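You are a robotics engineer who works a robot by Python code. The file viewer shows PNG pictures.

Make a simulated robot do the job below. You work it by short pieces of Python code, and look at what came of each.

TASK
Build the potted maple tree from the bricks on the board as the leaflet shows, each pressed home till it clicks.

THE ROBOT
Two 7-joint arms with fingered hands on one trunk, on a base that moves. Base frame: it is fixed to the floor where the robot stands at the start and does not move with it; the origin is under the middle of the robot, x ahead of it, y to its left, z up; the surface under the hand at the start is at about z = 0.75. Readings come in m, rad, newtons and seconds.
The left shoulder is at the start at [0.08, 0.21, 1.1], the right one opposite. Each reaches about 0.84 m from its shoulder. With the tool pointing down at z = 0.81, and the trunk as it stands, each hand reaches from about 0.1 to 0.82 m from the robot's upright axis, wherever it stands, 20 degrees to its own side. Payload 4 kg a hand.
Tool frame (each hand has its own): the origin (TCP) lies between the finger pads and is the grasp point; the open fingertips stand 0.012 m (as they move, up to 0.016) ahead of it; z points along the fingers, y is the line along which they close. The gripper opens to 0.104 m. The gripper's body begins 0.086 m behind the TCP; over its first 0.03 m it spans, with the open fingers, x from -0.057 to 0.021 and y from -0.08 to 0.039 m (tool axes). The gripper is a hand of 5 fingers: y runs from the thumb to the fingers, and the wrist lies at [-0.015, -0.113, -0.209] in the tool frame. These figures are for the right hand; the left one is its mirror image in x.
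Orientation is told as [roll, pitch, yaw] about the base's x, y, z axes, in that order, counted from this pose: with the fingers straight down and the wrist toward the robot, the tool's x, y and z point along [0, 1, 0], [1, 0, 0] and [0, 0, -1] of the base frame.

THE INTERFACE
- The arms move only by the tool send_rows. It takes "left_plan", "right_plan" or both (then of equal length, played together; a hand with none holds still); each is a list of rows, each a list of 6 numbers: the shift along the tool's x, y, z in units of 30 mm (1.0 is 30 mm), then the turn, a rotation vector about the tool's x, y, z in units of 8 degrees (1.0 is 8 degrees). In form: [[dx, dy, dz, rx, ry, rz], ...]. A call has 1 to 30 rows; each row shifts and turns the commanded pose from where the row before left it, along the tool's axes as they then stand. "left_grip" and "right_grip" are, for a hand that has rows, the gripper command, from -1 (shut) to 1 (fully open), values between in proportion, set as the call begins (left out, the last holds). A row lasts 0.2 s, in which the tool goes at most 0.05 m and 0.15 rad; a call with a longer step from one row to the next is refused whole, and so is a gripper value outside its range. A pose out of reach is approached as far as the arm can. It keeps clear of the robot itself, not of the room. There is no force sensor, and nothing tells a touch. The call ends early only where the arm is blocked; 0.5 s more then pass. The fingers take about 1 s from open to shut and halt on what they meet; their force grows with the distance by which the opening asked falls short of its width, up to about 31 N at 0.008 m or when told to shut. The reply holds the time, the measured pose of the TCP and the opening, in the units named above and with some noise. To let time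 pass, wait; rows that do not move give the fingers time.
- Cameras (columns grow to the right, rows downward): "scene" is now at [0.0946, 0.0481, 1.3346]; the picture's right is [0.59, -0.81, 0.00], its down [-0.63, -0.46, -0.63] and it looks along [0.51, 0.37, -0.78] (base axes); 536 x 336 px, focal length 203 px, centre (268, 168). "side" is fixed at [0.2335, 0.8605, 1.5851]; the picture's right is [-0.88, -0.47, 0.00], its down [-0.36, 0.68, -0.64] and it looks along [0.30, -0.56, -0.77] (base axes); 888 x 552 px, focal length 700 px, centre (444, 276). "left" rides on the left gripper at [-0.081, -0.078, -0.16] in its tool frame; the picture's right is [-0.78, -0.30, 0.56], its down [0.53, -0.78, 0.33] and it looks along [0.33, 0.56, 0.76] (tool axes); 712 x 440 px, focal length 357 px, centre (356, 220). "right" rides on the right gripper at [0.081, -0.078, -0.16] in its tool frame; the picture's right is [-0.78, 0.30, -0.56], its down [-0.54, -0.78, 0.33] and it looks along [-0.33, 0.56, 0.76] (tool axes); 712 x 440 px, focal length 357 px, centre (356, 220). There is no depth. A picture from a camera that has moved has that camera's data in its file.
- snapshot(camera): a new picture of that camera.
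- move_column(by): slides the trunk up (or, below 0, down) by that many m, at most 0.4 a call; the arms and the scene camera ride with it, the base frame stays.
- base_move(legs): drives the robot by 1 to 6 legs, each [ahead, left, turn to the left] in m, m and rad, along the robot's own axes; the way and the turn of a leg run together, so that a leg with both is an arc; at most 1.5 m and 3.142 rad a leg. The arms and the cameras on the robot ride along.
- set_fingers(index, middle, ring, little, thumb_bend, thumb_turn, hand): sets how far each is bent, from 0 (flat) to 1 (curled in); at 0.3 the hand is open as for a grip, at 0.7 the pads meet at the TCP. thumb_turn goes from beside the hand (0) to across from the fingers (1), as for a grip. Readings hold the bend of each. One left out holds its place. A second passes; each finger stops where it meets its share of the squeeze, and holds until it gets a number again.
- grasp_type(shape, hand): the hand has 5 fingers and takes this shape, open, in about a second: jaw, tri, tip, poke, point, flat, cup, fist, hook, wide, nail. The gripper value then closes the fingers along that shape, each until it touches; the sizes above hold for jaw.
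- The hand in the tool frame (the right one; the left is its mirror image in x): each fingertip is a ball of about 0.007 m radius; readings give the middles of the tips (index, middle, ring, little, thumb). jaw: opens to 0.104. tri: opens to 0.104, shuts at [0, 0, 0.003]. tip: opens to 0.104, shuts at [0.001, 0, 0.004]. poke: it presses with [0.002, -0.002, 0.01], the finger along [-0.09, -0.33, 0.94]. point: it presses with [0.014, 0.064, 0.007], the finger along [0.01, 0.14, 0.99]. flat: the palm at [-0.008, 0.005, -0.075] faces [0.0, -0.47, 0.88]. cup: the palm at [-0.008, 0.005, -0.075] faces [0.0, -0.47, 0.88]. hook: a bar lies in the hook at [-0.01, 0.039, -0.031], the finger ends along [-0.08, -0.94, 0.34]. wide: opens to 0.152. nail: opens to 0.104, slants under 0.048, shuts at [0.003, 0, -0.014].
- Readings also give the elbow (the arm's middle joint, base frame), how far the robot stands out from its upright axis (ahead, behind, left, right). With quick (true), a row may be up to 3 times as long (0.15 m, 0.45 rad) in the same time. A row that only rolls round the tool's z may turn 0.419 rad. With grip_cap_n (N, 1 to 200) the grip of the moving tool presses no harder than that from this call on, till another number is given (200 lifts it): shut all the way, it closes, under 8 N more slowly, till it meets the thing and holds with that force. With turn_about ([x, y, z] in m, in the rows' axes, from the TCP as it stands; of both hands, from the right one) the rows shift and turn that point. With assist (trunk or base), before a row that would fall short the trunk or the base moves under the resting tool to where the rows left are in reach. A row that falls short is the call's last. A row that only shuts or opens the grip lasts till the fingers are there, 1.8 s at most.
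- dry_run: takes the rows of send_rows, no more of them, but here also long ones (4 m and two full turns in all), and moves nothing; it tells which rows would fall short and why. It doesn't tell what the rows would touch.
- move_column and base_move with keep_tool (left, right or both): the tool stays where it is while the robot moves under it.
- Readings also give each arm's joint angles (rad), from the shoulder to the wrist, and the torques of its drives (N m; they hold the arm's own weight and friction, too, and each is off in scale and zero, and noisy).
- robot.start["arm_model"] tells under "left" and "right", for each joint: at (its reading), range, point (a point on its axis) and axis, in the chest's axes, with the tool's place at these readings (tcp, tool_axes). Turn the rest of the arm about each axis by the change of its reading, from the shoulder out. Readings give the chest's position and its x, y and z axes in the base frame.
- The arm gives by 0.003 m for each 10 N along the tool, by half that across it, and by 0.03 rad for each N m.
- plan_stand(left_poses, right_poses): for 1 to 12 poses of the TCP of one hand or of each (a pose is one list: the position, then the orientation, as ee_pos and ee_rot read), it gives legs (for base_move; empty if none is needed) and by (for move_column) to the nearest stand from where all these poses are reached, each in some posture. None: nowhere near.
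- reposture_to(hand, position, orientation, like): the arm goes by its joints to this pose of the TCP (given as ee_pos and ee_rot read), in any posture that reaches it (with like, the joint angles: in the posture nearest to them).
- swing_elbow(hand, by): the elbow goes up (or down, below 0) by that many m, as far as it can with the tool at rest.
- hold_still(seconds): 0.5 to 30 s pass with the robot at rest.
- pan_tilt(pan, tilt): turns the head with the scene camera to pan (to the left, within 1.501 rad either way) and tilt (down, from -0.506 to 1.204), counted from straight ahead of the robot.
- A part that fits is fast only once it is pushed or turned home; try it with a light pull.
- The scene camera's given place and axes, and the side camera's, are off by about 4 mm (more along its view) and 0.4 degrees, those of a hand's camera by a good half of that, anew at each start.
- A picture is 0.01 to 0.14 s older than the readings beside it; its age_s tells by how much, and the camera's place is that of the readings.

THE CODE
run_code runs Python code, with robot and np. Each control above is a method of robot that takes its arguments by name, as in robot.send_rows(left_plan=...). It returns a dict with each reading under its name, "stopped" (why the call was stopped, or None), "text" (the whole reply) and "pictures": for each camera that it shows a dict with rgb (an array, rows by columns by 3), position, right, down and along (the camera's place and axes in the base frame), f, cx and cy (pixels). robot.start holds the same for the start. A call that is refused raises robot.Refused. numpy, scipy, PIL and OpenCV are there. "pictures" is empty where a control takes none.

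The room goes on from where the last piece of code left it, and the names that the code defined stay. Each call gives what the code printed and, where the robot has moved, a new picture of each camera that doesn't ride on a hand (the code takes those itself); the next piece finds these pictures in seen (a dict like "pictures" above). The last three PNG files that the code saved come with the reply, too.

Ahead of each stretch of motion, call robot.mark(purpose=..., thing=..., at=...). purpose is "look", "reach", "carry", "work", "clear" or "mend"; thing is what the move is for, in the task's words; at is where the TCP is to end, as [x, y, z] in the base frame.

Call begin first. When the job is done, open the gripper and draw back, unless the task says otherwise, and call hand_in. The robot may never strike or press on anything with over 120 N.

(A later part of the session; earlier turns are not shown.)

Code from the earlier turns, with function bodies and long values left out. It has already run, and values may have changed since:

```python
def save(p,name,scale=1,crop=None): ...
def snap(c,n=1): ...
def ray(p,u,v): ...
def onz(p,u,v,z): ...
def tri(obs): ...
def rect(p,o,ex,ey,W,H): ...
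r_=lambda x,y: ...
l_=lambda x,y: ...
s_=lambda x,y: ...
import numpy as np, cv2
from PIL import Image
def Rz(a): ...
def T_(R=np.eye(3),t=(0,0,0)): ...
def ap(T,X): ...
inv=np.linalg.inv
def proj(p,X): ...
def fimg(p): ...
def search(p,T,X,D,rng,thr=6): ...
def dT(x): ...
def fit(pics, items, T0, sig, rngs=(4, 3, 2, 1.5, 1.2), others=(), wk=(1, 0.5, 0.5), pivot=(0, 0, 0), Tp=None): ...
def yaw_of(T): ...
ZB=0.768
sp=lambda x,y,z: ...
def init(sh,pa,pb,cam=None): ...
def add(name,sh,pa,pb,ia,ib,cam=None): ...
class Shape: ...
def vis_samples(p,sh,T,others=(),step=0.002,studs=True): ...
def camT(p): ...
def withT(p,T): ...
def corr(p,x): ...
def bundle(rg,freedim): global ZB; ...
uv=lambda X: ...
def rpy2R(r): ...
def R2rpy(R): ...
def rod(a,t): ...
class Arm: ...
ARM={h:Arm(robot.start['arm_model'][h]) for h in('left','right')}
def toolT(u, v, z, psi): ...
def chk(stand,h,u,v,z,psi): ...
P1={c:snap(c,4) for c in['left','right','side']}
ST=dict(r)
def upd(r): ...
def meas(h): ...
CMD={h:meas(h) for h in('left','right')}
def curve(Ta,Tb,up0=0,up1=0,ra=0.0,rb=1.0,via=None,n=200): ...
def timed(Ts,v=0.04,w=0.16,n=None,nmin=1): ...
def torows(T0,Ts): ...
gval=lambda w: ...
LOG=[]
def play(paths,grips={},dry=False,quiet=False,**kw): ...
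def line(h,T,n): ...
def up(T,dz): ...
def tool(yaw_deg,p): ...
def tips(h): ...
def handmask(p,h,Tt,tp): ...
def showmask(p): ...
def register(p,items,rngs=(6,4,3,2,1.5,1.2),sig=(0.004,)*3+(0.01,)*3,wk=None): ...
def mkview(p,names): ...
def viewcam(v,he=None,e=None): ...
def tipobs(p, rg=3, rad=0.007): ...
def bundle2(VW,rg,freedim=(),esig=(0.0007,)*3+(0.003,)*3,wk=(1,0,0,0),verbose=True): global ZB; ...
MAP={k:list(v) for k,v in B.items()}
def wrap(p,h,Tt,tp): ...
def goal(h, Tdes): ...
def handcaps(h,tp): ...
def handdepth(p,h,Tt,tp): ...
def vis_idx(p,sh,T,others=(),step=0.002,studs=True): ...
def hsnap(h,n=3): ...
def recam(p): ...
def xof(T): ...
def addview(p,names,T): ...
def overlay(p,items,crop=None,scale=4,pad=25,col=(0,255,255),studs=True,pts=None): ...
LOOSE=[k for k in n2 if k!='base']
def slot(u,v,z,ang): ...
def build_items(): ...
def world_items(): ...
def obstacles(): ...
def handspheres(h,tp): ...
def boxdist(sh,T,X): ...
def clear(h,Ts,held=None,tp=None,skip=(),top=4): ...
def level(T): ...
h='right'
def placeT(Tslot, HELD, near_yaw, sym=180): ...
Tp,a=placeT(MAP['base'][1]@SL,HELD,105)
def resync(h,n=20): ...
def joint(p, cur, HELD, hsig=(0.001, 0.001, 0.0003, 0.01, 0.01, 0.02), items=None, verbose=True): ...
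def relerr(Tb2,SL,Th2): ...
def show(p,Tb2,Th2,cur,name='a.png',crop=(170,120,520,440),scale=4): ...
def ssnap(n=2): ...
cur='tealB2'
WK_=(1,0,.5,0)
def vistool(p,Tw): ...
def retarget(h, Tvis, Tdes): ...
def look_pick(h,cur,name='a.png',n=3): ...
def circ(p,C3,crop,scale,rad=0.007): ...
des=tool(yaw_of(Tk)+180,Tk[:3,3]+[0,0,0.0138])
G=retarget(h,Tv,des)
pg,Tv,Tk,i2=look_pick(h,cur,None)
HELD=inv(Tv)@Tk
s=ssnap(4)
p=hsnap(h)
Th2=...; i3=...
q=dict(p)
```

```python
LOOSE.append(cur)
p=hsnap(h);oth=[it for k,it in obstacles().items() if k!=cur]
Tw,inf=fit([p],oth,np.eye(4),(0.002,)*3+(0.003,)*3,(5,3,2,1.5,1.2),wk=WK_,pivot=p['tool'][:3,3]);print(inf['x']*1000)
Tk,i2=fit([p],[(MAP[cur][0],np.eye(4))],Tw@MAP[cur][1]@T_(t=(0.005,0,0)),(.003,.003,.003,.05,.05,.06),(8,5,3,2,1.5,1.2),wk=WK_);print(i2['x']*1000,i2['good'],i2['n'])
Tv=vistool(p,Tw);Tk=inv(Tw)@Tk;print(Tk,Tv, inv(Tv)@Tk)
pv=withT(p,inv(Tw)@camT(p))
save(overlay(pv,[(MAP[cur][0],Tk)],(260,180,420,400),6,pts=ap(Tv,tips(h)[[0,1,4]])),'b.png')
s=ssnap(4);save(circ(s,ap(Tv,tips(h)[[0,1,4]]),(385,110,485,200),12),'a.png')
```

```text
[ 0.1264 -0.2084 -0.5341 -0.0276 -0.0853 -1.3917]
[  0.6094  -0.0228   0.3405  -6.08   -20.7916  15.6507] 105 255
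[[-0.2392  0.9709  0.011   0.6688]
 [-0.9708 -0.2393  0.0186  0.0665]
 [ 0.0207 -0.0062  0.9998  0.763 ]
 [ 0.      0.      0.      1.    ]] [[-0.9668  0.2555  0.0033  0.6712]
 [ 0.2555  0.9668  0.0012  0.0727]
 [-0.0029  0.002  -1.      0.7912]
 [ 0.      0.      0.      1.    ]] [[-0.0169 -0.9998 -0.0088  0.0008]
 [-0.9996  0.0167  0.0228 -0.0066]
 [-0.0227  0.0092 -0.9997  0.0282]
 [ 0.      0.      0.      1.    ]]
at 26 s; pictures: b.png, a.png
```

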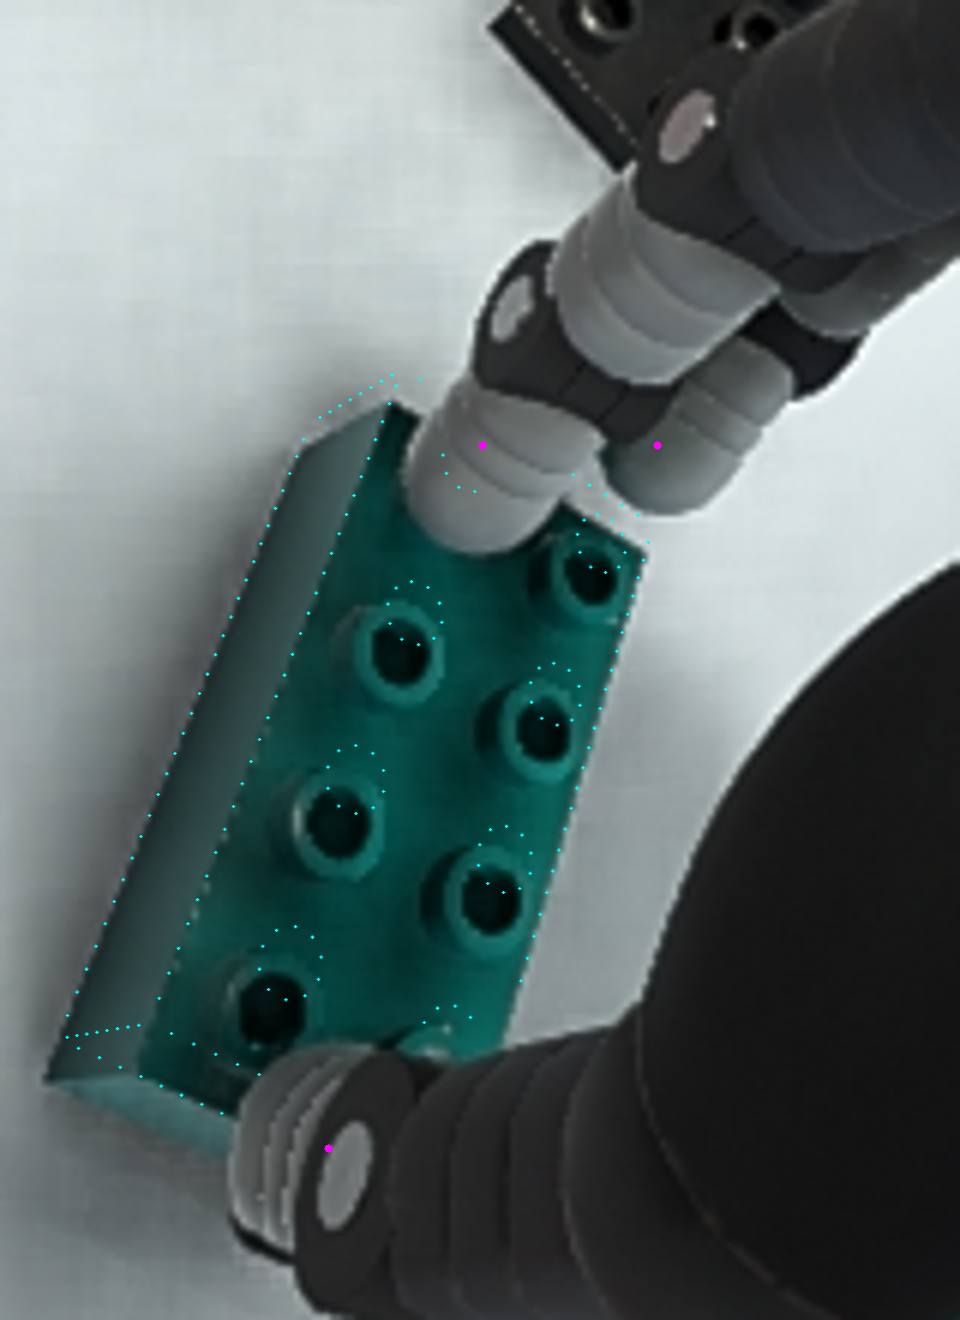

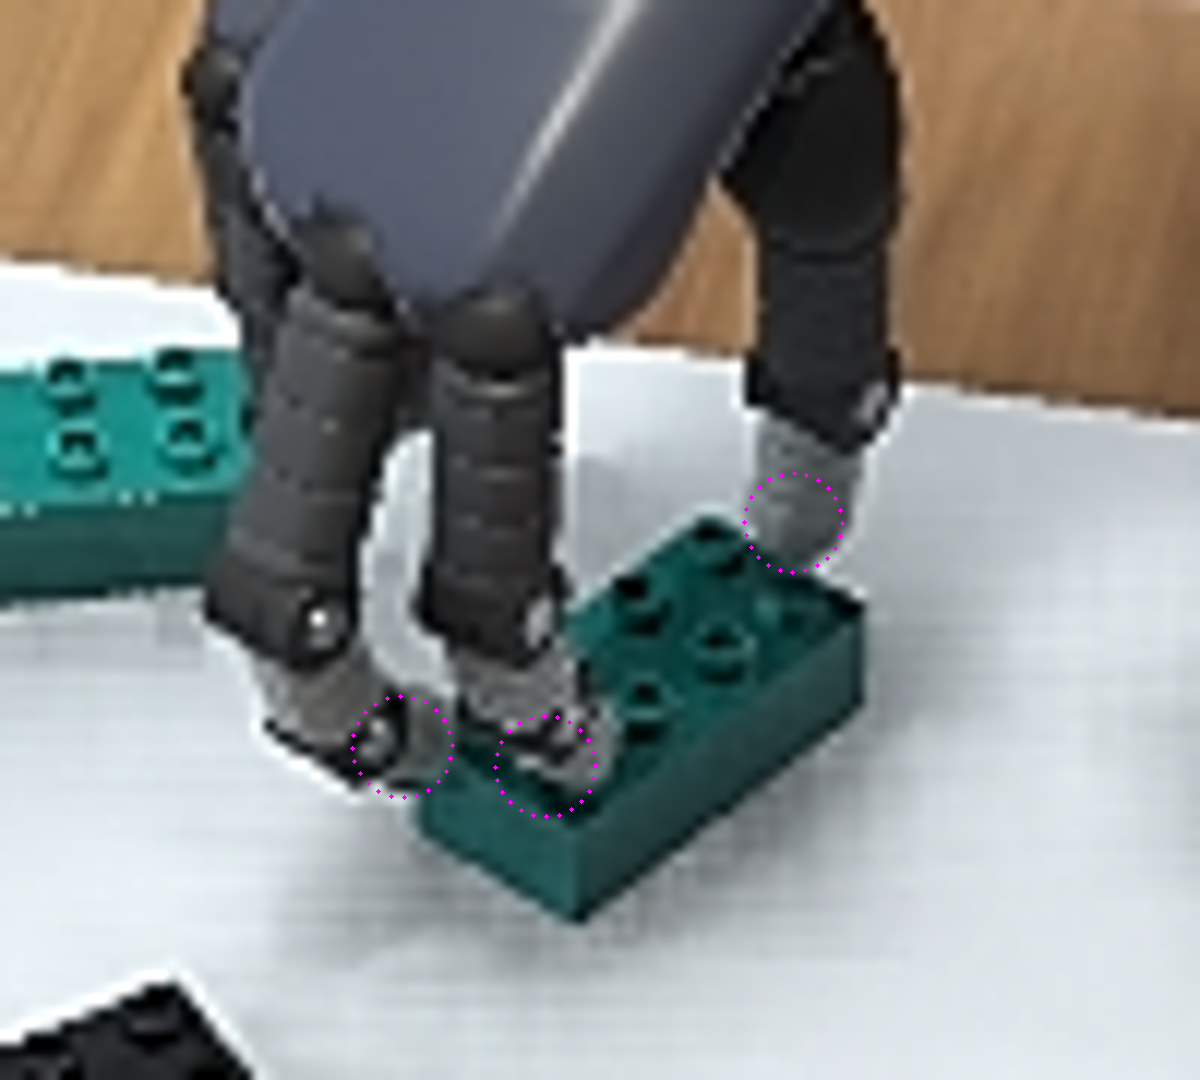

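```python
T0=level(Tk)@T_(t=(0.0035,0,0));T0[2,3]=ZB
Tk,i2=fit([pv,s],[(MAP[cur][0],np.eye(4))],T0,(.003,.003,.002,.03,.03,.06),(4,3,2,1.5,1.2),wk=WK_);print(i2['x']*1000,i2['good'],i2['n'])
print(Tk,inv(Tv)@Tk)
for nm,a,b in(('index',(478,487),(574,746)),('middle',(665,452),(410,737)),('thumb',(325,1145),(798,520))):
    X,e=tri([(pv,260+a[0]/6,180+a[1]/6),(s,385+b[0]/12,110+b[1]/12)]);print(nm,'tool',ap(inv(Tv),X)*1000,'brick',ap(inv(Tk),X)*1000,e)
save(overlay(s,[(MAP[cur][0],Tk)],(385,110,485,200),12),'a.png')
c=snap('scene',6);save(c,'c.png',12,(300,115,380,185))
print(ST['right_bend'],ST['text'])
```

```text
[-0.4906  0.2593 -0.1353 -6.8337  6.1163 10.8148] 373 566
[[-0.2287  0.9735  0.0052  0.6684]
 [-0.9735 -0.2287 -0.0075  0.0635]
 [-0.0062 -0.0068  1.      0.7625]
 [ 0.      0.      0.      1.    ]] [[-0.0276 -0.9996 -0.0099  0.0005]
 [-0.9996  0.0277 -0.004  -0.0096]
 [ 0.0042  0.0098 -0.9999  0.0287]
 [ 0.      0.      0.      1.    ]]
index tool [ 9.0034 14.354   3.0395] brick [-24.333   -8.1292  25.4985] [array([-1.2, -0.1]), array([-0.3, -0.2])]
middle tool [-8.682  28.765   3.0625] brick [-38.2498   9.9475  25.5931] [array([-0.6, -0.1]), array([-0.1, -0.1])]
thumb tool [  0.8768 -41.8756   2.3174] brick [32.096  -1.5686 26.5233] [array([0., 0.]), array([0., 0.])]
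[0.59, 0.52, 0.95, 0.96, 0.44, 0.99] clock: 26.0
left_ee_pos: [0.328, 0.6797, 1.0899]
left_ee_rot: [-0.002, 0.002, 0.261]
left_gripper_width: 0.1018
left_shape: tri
left_bend: [0.31, 0.3, 0.95, 0.96, 0.3, 0.97]
left_fingertips: [[-0.0093, 0.0583, 0.0027], [0.0091, 0.0589, 0.0042], [0.0251, -0.007, -0.0549], [0.0374, -0.0085, -0.0618], [0.0006, -0.0598, 0.0018]]
left_joint angles: [1.508, 1.197, -0.492, 1.82, 1.316, -2.014, -0.058]
left_joint torques: [-0.04, 11.4, 2.73, 0.54, 0.13, 0.83, 0.08]
left_elbow: [0.0801, 0.6313, 1.0325]
right_ee_pos: [0.6713, 0.0725, 0.7907]
right_ee_rot: [-0.003, -0.002, 1.311]
right_gripper_width: 0.0498
right_shape: tri
right_bend: [0.59, 0.52, 0.95, 0.96, 0.44, 0.99]
right_fingertips: [[0.0088, 0.0193, 0.0043], [-0.0088, 0.03, 0.0045], [-0.0252, -0.0076, -0.055], [-0.0357, -0.0081, -0.0624], [0.0, -0.0418, 0.0033]]
right_joint angles: [-0.333, 0.663, 0.951, 1.408, 0.129, -1.819, -1.524]
right_joint torques: [0.06, 9.2, -1.24, 5.18, 0.13, 0.06, -0.18]
right_elbow: [0.3899, 0.0704, 0.9175]
right joints allow a turn about the tool's z of: [4.189, -0.524]
trunk travel left (down, up): [-0.535, 0.305]
robot x, y, heading: [0.1211, 0.1415, 0.26]
stands out: [0.577, 0.27, 0.549, 0.375]
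chest position: [0.1243, 0.1435, 1.1605]
chest axes: [[0.966, 0.2587, -0.0017], [-0.2587, 0.966, -0.0014], [0.0013, 0.0018, 1.0]]
head pan, tilt: [-0.002, 1.0]
at 26 s; pictures: a.png, c.png
```

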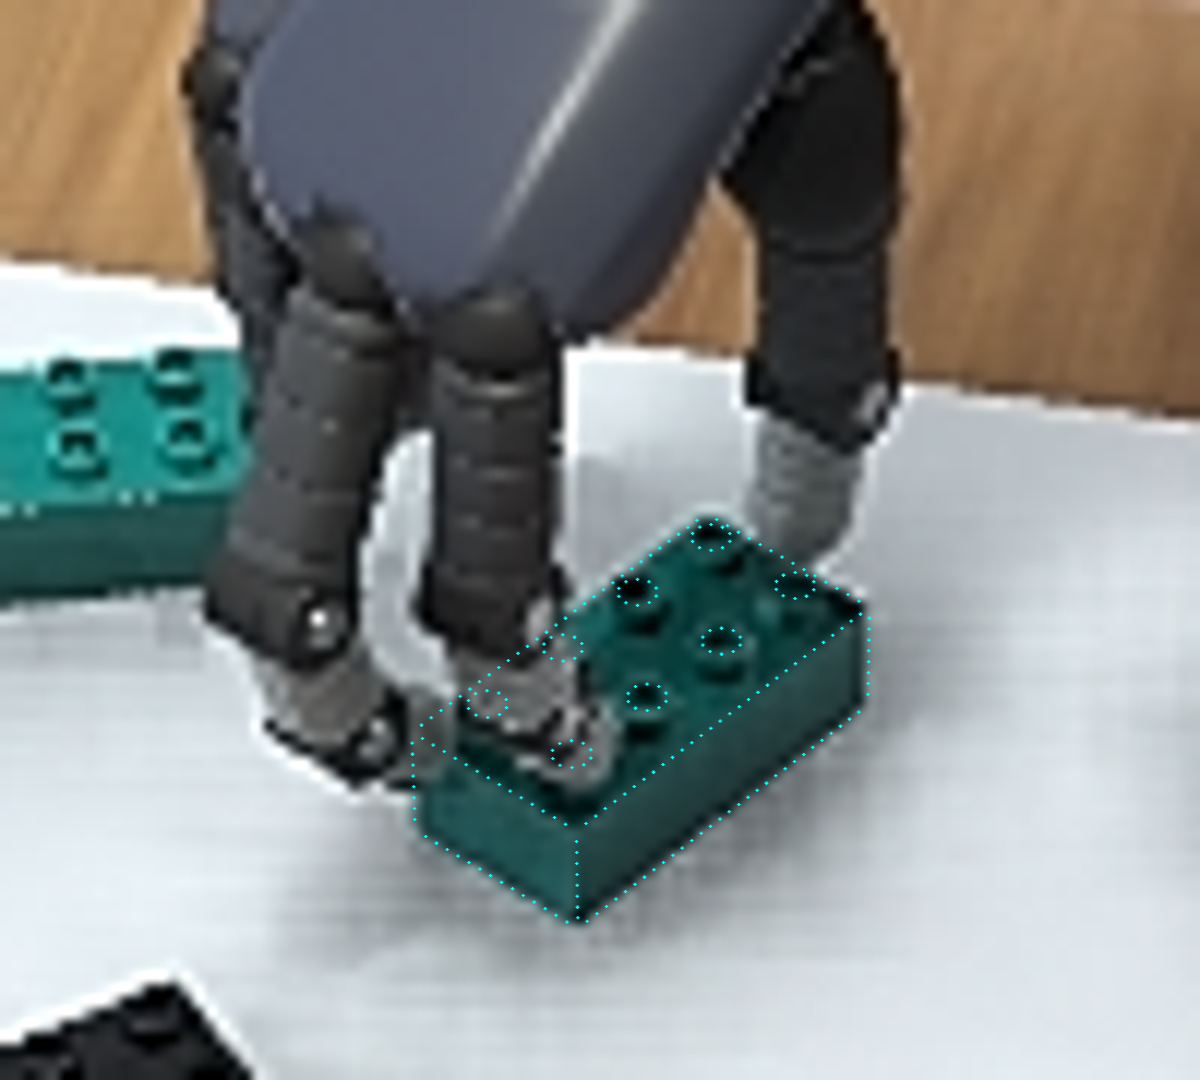

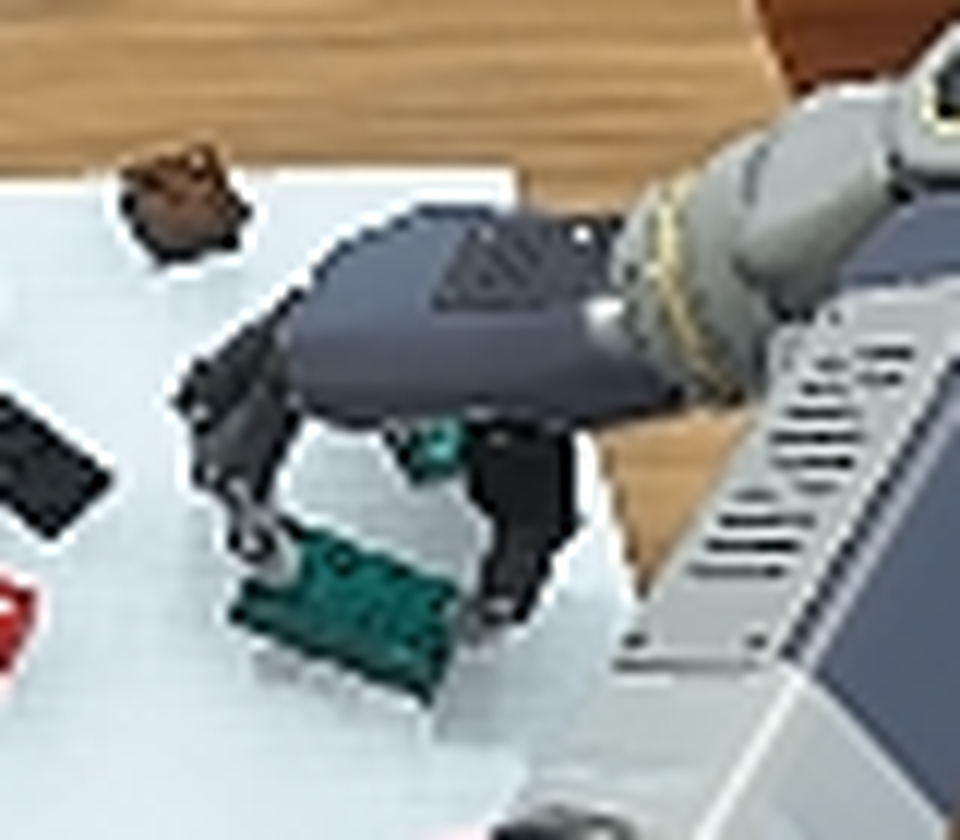

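```python
def force(h,st,tau0):
    q=np.array(st[h+'_joint angles']);T,J,_=ARM[h].fk(q);Rc=np.array(st['chest axes']).T
    dt=np.array(st[h+'_joint torques'])-np.array(tau0);w=1/np.array([.6,.7,.4,.4,.1,.1,.1])
    F=-np.linalg.lstsq(J[:3].T*w[:,None],dt*w,rcond=None)[0]
    return T[:3,:3].T@F, dt+J[:3].T@F
for i,(hh,c,st) in enumerate(LOG):print(i,st['clock'],st['right_gripper_width'],st['right_joint torques'],st['right_ee_pos'])
for a,b in((3,2),(7,6),(8,6),(8,5)):print(a,force('right',LOG[a][2],LOG[b][2]['right_joint torques']))
```

```text
0 11.0 0.0476 [-0.59, 16.4, -0.18, 5.11, 0.66, -0.17, -0.09] [0.7413, 0.1134, 0.8237]
1 14.1 0.077 [-1.41, 10.66, -1.69, 5.99, 0.75, 0.0, -0.06] [0.6687, 0.0773, 0.8054]
2 15.4 0.077 [-0.18, 11.55, -2.25, 5.66, 0.65, 0.07, -0.1] [0.6736, 0.0745, 0.7784]
3 16.7 0.0557 [0.65, 8.93, -1.27, 5.17, 0.03, -0.08, -0.14] [0.6746, 0.0763, 0.7788]
4 19.6 0.0 [-0.56, 6.75, -0.34, 6.45, 0.73, 0.21, -0.11] [0.4525, 0.2653, 0.7962]
5 22.3 0.0761 [-0.21, 10.52, -2.01, 5.77, 0.71, 0.07, -0.13] [0.6701, 0.0719, 0.803]
6 23.6 0.0761 [-1.54, 11.29, -2.0, 5.6, 0.71, 0.07, 0.01] [0.6706, 0.0712, 0.775]
7 24.9 0.0569 [0.37, 8.33, -1.0, 5.35, -0.16, -0.11, -0.14] [0.6712, 0.0737, 0.777]
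8 26.0 0.0498 [0.06, 9.2, -1.24, 5.18, 0.13, 0.06, -0.18] [0.6713, 0.0725, 0.7907]
3 (array([-0.5818,  1.7278, -3.0735]), array([ 0.3194, -0.7125,  0.4551,  0.1075,  0.0633,  0.0016, -0.0121]))
7 (array([-0.5571,  3.3666, -2.5095]), array([ 0.775 , -0.8202,  0.2802, -0.012 ,  0.0843, -0.0173, -0.1066]))
8 (array([ 0.1495,  1.9267, -2.5407]), array([ 0.8502, -0.5592,  0.2594, -0.0984,  0.0789, -0.0259, -0.1387]))
8 (array([-0.0251,  1.2165, -3.1005]), array([-0.1763,  0.2819,  0.3243, -0.017 , -0.0024, -0.0019, -0.0083]))
at 26 s; pictures: none, as the robot has not moved
```

```python
for nm,a,b in(('thumbIP',(345,1175),(873,405)),('idxDIP',(513,307),(572,737)),('idxPIP',(687,125),(541,621))):
    X,e=tri([(pv,260+a[0]/6,180+a[1]/6),(s,385+b[0]/12,110+b[1]/12)]);print(nm,'tool',ap(inv(Tv),X)*1000,e)
q=dict(P1['side']);save(q,'a.png',10,(360,60,500,160))
q=P1['left'];im=np.clip((q['rgb']/255.)**0.6*255,0,255).astype(np.uint8);save(im,'b.png',10,(340,340,440,440))
im=np.clip((pg['rgb']/255.)**0.6*255,0,255).astype(np.uint8);save(im,'c.png',10,(270,310,370,410))
```

```text
thumbIP tool [  9.7499 -47.4932 -20.4566] [array([0.1, 0. ]), array([0., 0.])]
idxDIP tool [ 17.8668  23.9738 -10.4067] [array([-1.2, -0.1]), array([-0.3, -0.2])]
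idxPIP tool [ 19.662   30.9231 -36.3286] [array([0.1, 0. ]), array([0.1, 0. ])]
at 26 s; pictures: a.png, b.png, c.png
```

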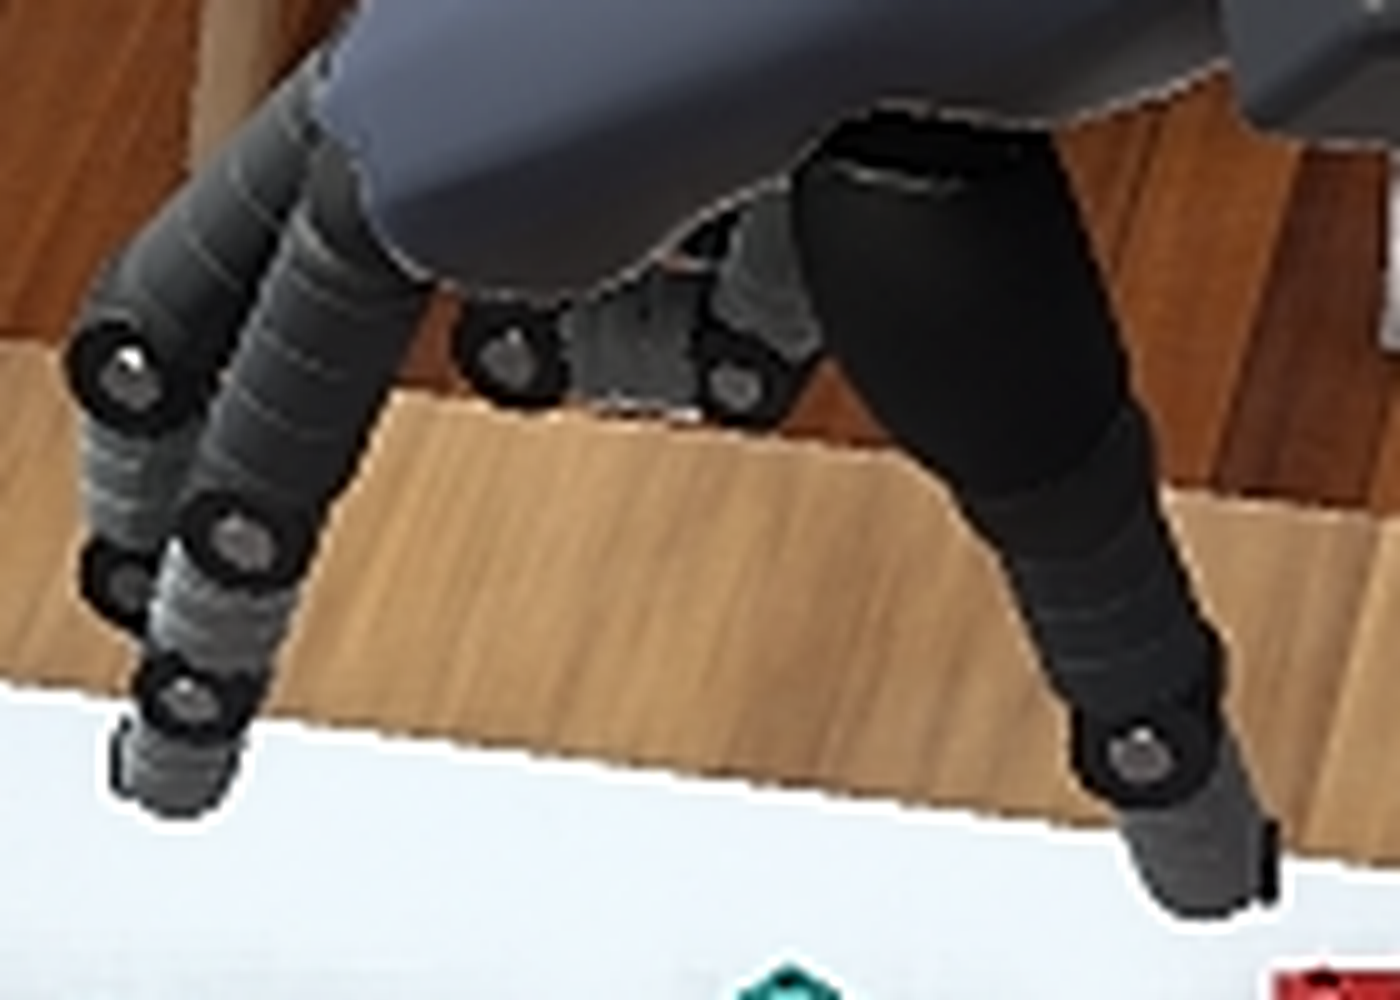

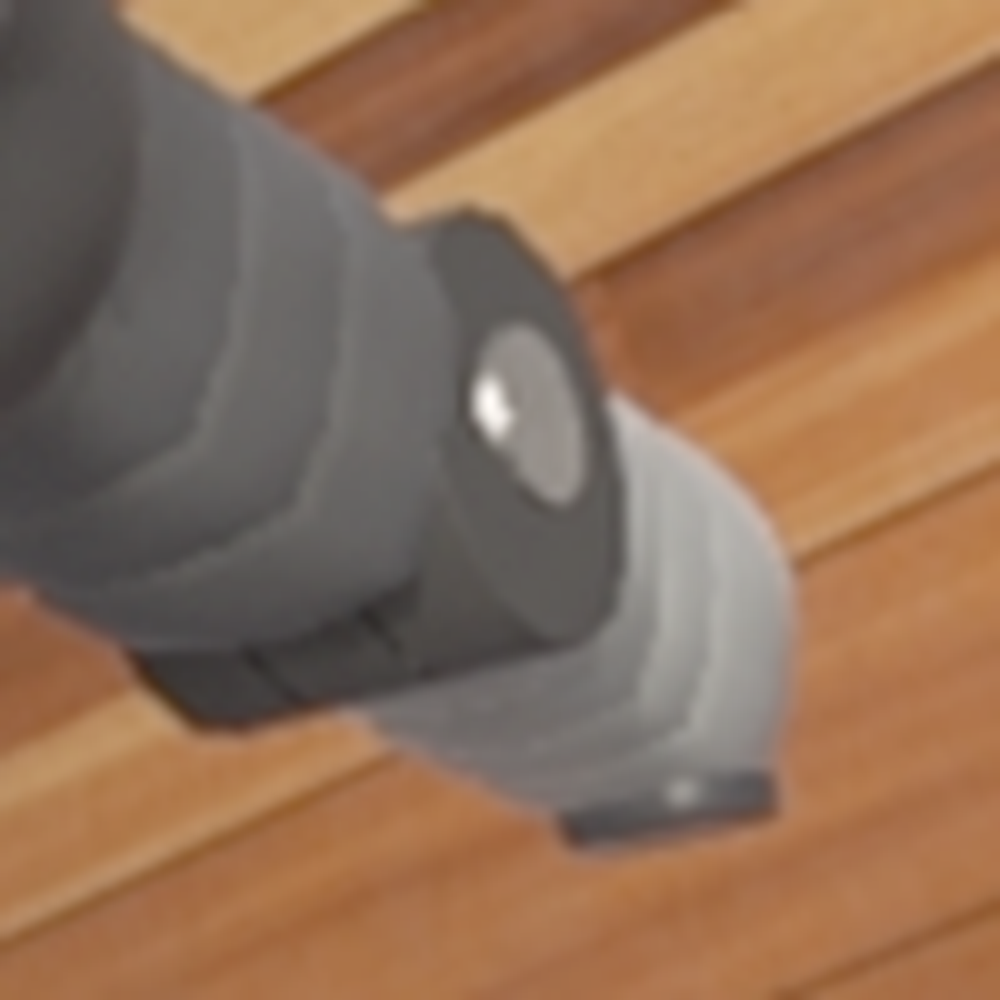

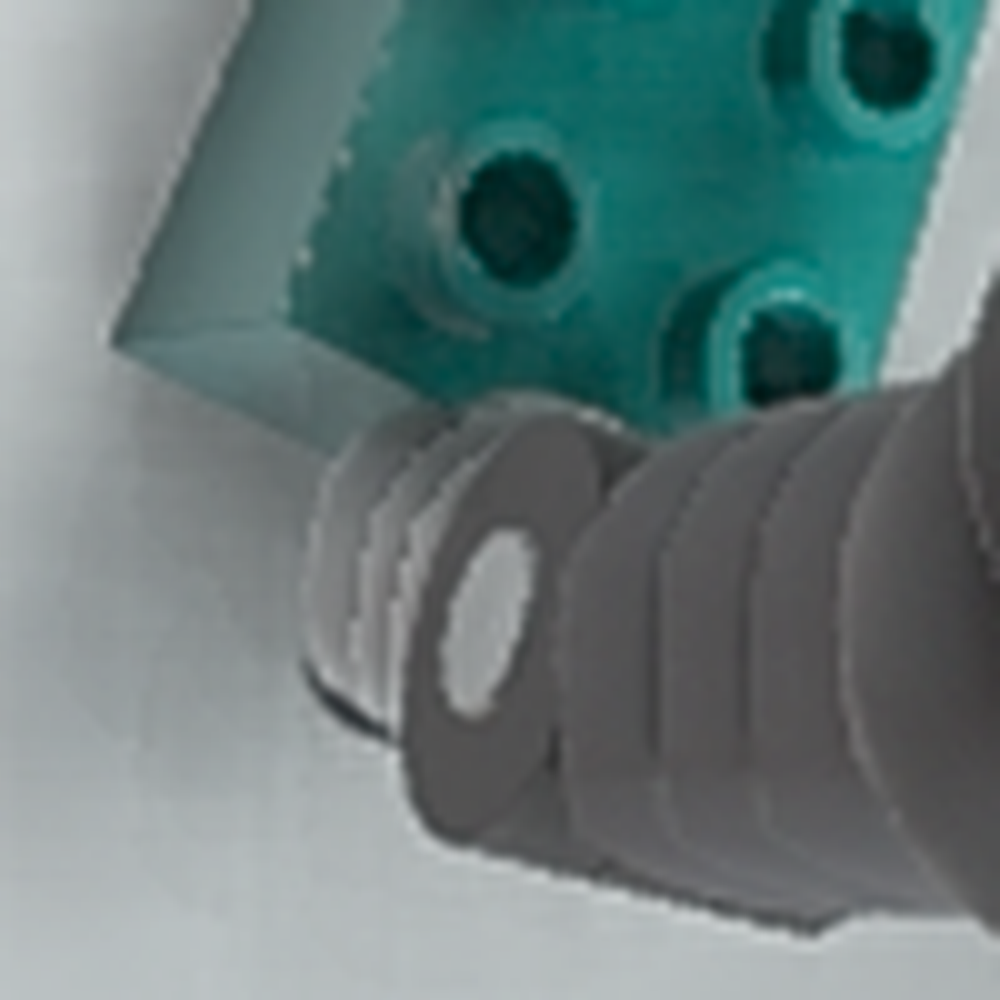

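```python
MAP[cur][1]=level(Tk);MAP[cur][1][2,3]=ZB
robot.mark(purpose='mend',thing='first teal brick',at=[*Tk[:2,3].tolist(),0.775])
des=tool(yaw_of(Tk)+180,MAP[cur][1][:3,3]+[0,0,0.0122]);G=retarget(h,Tv,des)
top=up(G,CMD[h][2,3]-G[2,3]+0.003)
pa=line(h,top,3)+timed(curve(top,G,n=2),n=4)
r=play({h:pa},{h:gval(0.080)});tau0=ST[h+'_joint torques'];print(tips(h)[[0,1,4]],tau0,force(h,ST,LOG[6][2]['right_joint torques'])[0])
p,Tv,Tk,i2=look_pick(h,cur,'a.png')
def report(h,tau0):
    print(' w',ST[h+'_gripper_width'],'tips',np.round(tips(h)[[0,1,4]]*1000,1).tolist(),'F tool',np.round(force(h,ST,tau0)[0],1))
r=play({h:[CMD[h]]},{h:-1.0},grip_cap_n=12);report(h,tau0)
pg,Tv,Tk,i2=look_pick(h,cur,None)
upd(robot.hold_still(seconds=0.6));report(h,tau0)
pg,Tv,Tk,i2=look_pick(h,cur,'b.png');HELD=inv(Tv)@Tk
```

```text
right 7 rows t 28.0 pos [0.6681 0.0638 0.7738] meas-cmd mm [-1.6  0.1 -0.5] mrad [-1.  0.  4.] w 0.081 elbow [0.3875, 0.0663, 0.9162]
[[ 0.0083  0.0474  0.0041]
 [-0.0084  0.0475  0.0039]
 [-0.0003 -0.0482  0.0034]] [-1.26, 10.54, -1.87, 6.06, 0.77, 0.01, -0.06] [-0.1733  0.4397  0.885 ]
world [-0.54 -1.21  0.77 -0.26 -0.67  0.71] 790 1111 0.22
brick [ 0.56  0.08  0.06 -0.27  0.31 -5.71] 194 273 0.23 sd [0.13 0.11 0.18 1.93 1.93 3.62]
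vis-cmd [-1.1  1.3 -1.3] [-1.1  1.1  2.8] brick in tool [-0.2 -2.  10.3]
right 1 rows t 29.3 pos [0.6687 0.0644 0.7761] meas-cmd mm [-1.   0.7  1.8] mrad [ 1. -5.  2.] w 0.0568 elbow [0.3896, 0.0703, 0.9144]
 w 0.0568 tips [[8.7, 35.3, 3.9], [-9.0, 33.8, 4.0], [-0.3, -38.4, 3.1]] F tool [-0.5  2.  -3.1]
world [-0.33 -0.55  0.89 -0.   -1.92 -2.17] 823 1146 0.25
brick [ 0.58  0.07  0.06 -0.18  0.2  -5.87] 183 267 0.27 sd [0.15 0.11 0.19 1.93 1.95 3.86]
vis-cmd [-0.7  1.2  0.9] [ 1.4 -3.4  3.7] brick in tool [ 0.2 -2.1 12.5]
 w 0.0562 tips [[9.3, 30.8, 3.9], [-8.6, 32.6, 3.7], [0.2, -40.9, 3.0]] F tool [-0.2  2.2 -2.8]
world [-1.34  0.18 -0.57 -0.92  0.4  -0.9 ] 823 1148 0.25
brick [ 1.2  -0.06  0.04 -0.28  0.06  1.69] 115 277 0.26 sd [0.28 0.12 0.19 1.94 1.99 4.27]
vis-cmd [-0.6 -0.2  1. ] [ 2.7 -3.8  2.4] brick in tool [ 0.8 -1.4 12.7]
at 30 s; pictures: scene, side, a.png, b.png
```

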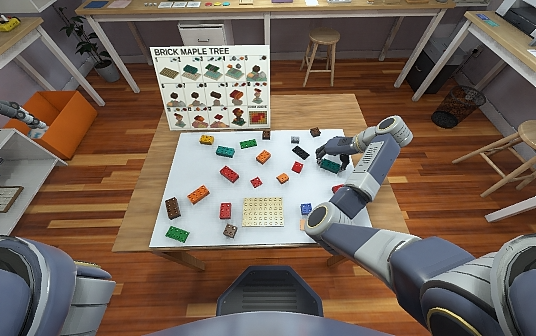

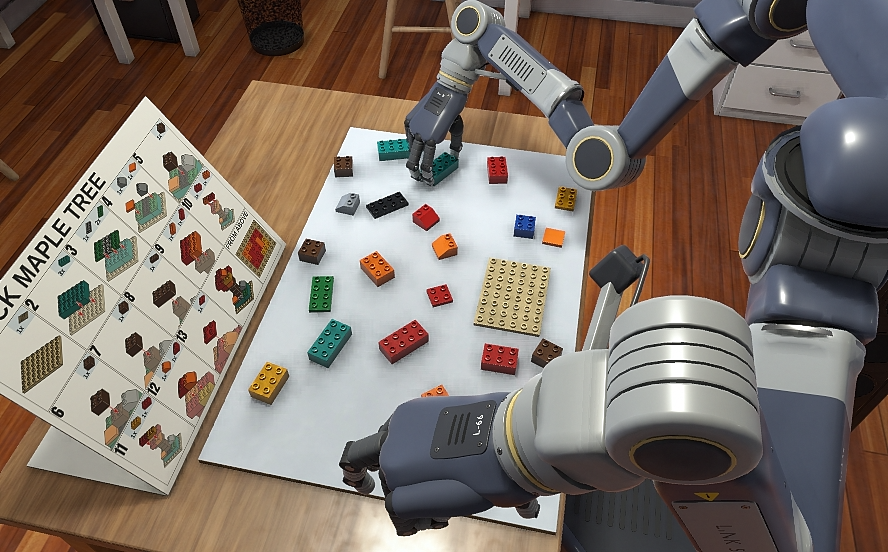

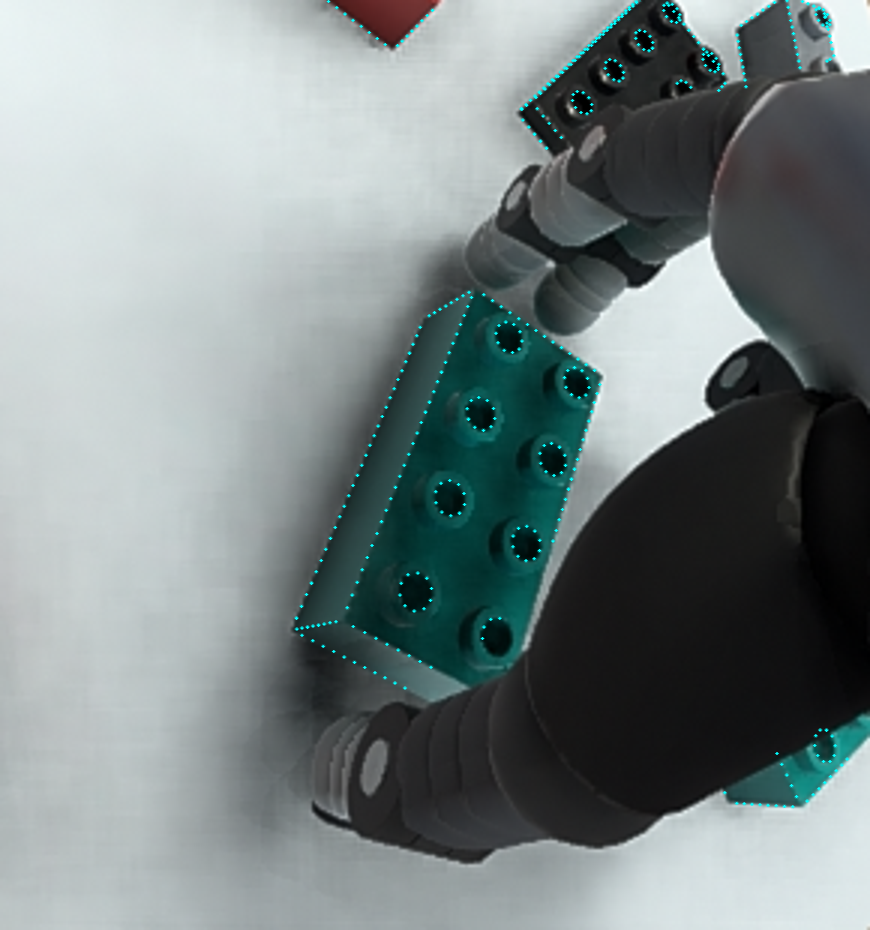

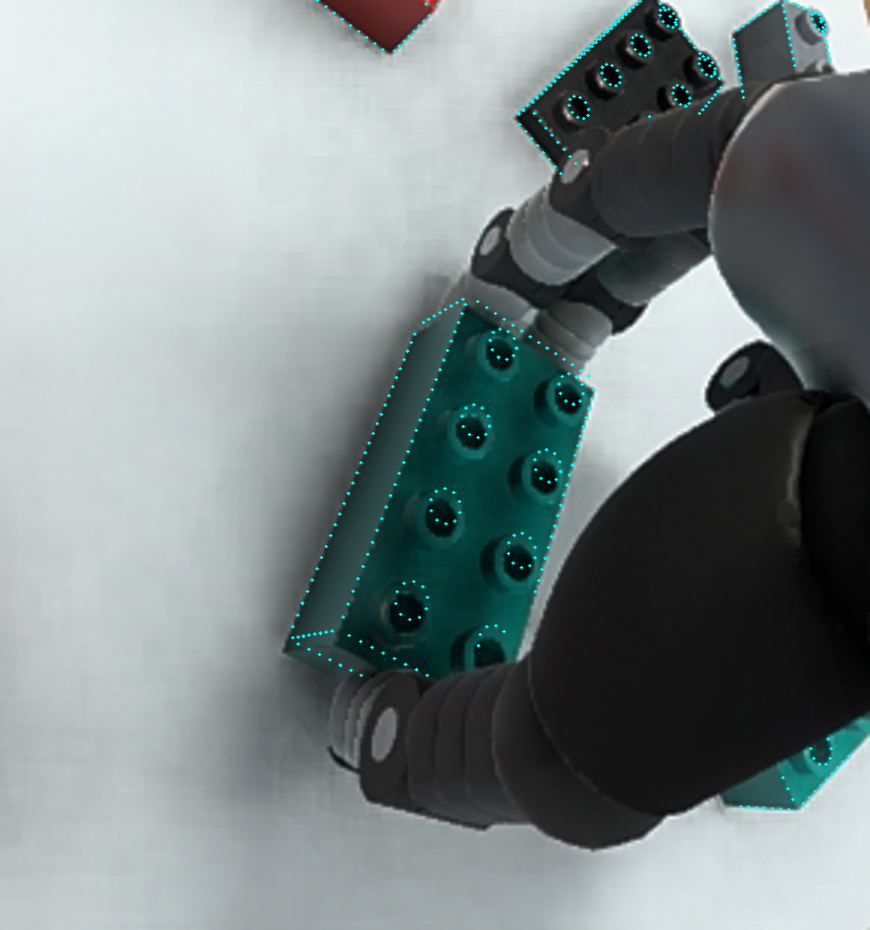

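```python
def held_fit(p,cur,Tguess,span=0.006,oth=()):
    # coarse search along the tool's y and z, then a free fit
    sh=MAP[cur][0];best=None;Tt=p['tool']
    for dy in np.arange(-span,span+1e-9,0.002):
        for dz in np.arange(-span,span+1e-9,0.002):
            T=Tguess.copy();T[:3,3]+=Tt[:3,1]*dy+Tt[:3,2]*dz
            X,D,K=vis_samples(p,sh,T,oth);m=(K==0)|(K==2);q,n,w=search(p,T,X[m],D[m],2.0)
            rr=((proj(p,ap(T,X[m]))-q)*n).sum(1);sc=(w*np.exp(-rr**2/2)).mean()
            if best is None or sc>best[0]:best=(sc,T)
    return fit([p],[(sh,np.eye(4))],best[1],(.002,.002,.002,.05,.05,.05),(3,2,1.5,1.2,1.2),others=oth,wk=WK_,pivot=(0,0,sh.h*0.6))
def peek(h,cur,guess,name=None):
    p=hsnap(h);oth=[it for k,it in obstacles().items() if k!=cur]
    Tw,inf=fit([p],oth,np.eye(4),(0.002,)*3+(0.003,)*3,(5,3,2,1.5,1.2),wk=WK_,pivot=p['tool'][:3,3]);Tv=vistool(p,Tw)
    Th,i3=held_fit(p,cur,p['tool']@guess);Hn=inv(p['tool'])@Th;Tm=inv(Tw)@Th
    print(' in tool',np.round(Hn[:3,3]*1000,1),'over board',round((Tm[2,3]-ZB)*1000,1),'tilt',np.round(np.degrees(Tm[2,:2]),1),i3['good'],i3['n'],'tcp over board',round((Tv[2,3]-ZB)*1000,1))
    if name:save(overlay(p,[(MAP[cur][0],Th)],(260,180,420,400) if h=='right' else (292,180,452,400),5),name)
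    return p,Tv,Hn
p,Tv,HELD=peek(h,cur,HELD)
r=play({h:line(h,up(CMD[h],0.004),1)});report(h,tau0)
p,Tv,HELD=peek(h,cur,HELD,'a.png')
```

```text
in tool [ 1.1 -3.8 12.2] over board 0.6 tilt [-0.  -0.3] 183 269 tcp over board 12.7
right 1 rows t 30.6 pos [0.6675 0.0631 0.7774] meas-cmd mm [-2.2 -0.6 -0.9] mrad [ 2. -3.  2.] w 0.0552 elbow [0.3898, 0.0672, 0.9171]
 w 0.0552 tips [[8.8, 26.6, 4.3], [-8.6, 32.6, 3.7], [-0.5, -42.9, 3.2]] F tool [-0.1  1.4 -1.5]
 in tool [-0.3 -7.5 12.9] over board 0.9 tilt [ 0.5 -0.4] 173 253 tcp over board 13.9
at 31 s; pictures: scene, side, a.png
```

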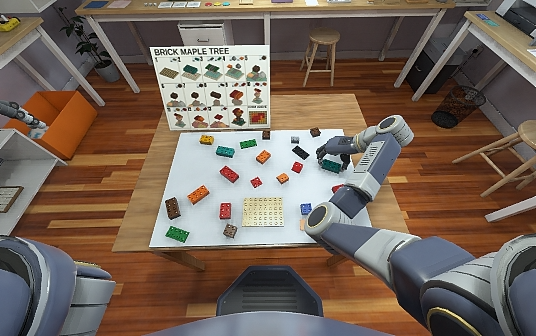

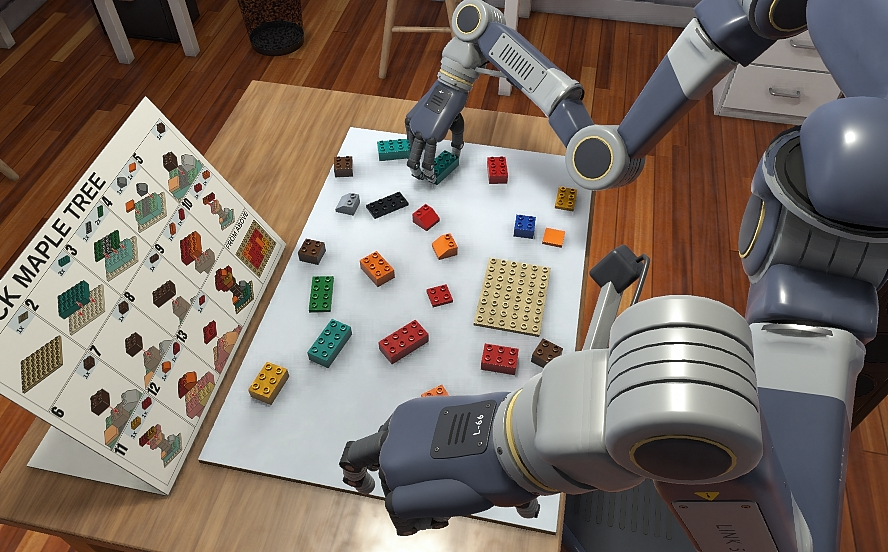

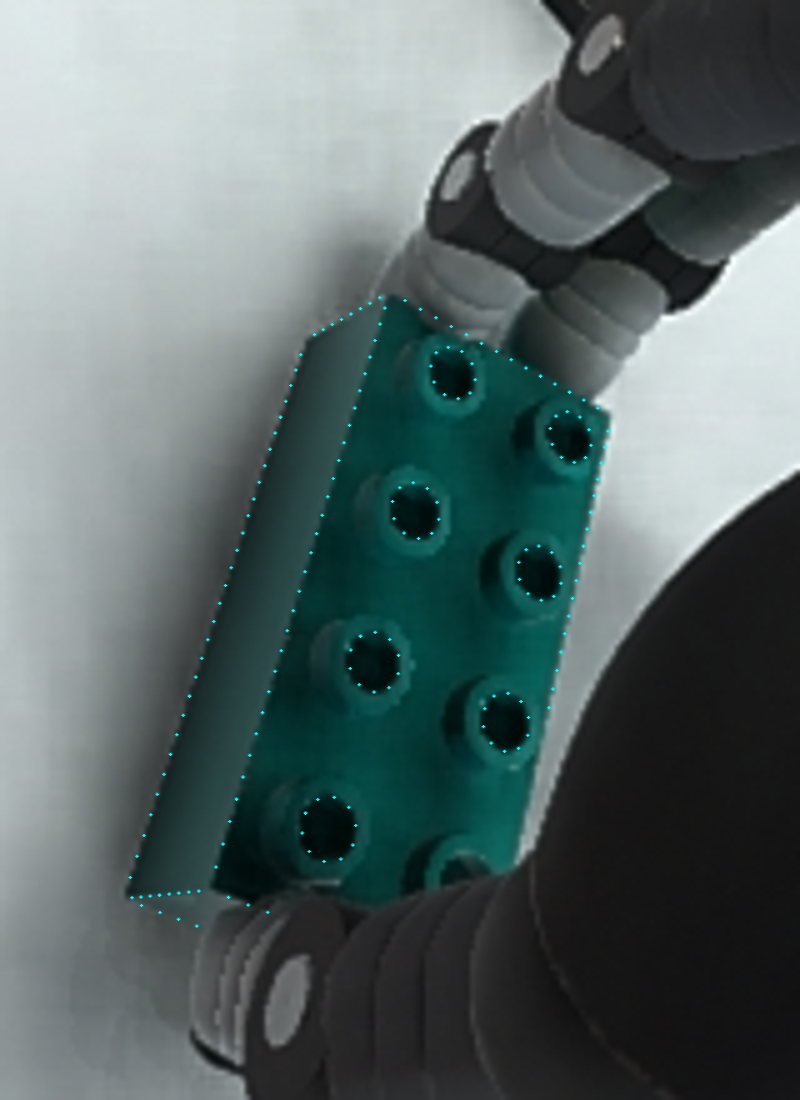

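```python
r=play({h:[CMD[h]]*2},{h:gval(0.056)},grip_cap_n=200);report(h,tau0)
g=HELD.copy();g[1,3]=-0.002
p,Tv,HELD=peek(h,cur,g,'a.png')
r=play({h:line(h,up(CMD[h],0.008),1)});report(h,tau0)
p,Tv,HELD=peek(h,cur,HELD,'b.png')
```

```text
right 2 rows t 31.5 pos [0.6674 0.0629 0.7773] meas-cmd mm [-2.3 -0.8 -1. ] mrad [-0. -3.  2.] w 0.0547 elbow [0.3882, 0.0675, 0.9168]
 w 0.0547 tips [[8.9, 32.3, 3.8], [-8.2, 32.9, 2.7], [0.2, -36.8, 2.1]] F tool [-0.  -0.1 -1.6]
 in tool [-0.1 -3.  13.2] over board 0.7 tilt [ 0.3 -0.4] 176 257 tcp over board 13.9
right 1 rows t 32.2 pos [0.6652 0.0623 0.785 ] meas-cmd mm [-4.5 -1.4 -1.3] mrad [-0.  0.  1.] w 0.0522 elbow [0.3905, 0.0679, 0.9159]
 w 0.0522 tips [[8.1, 28.3, 4.1], [-9.1, 28.4, 4.3], [0.4, -41.6, 2.8]] F tool [-0.1  0.5  0.2]
 in tool [-1.7 -6.1 14.5] over board 8.7 tilt [ 1.4 -0.6] 167 254 tcp over board 23.3
at 32 s; pictures: scene, side, a.png, b.png
```

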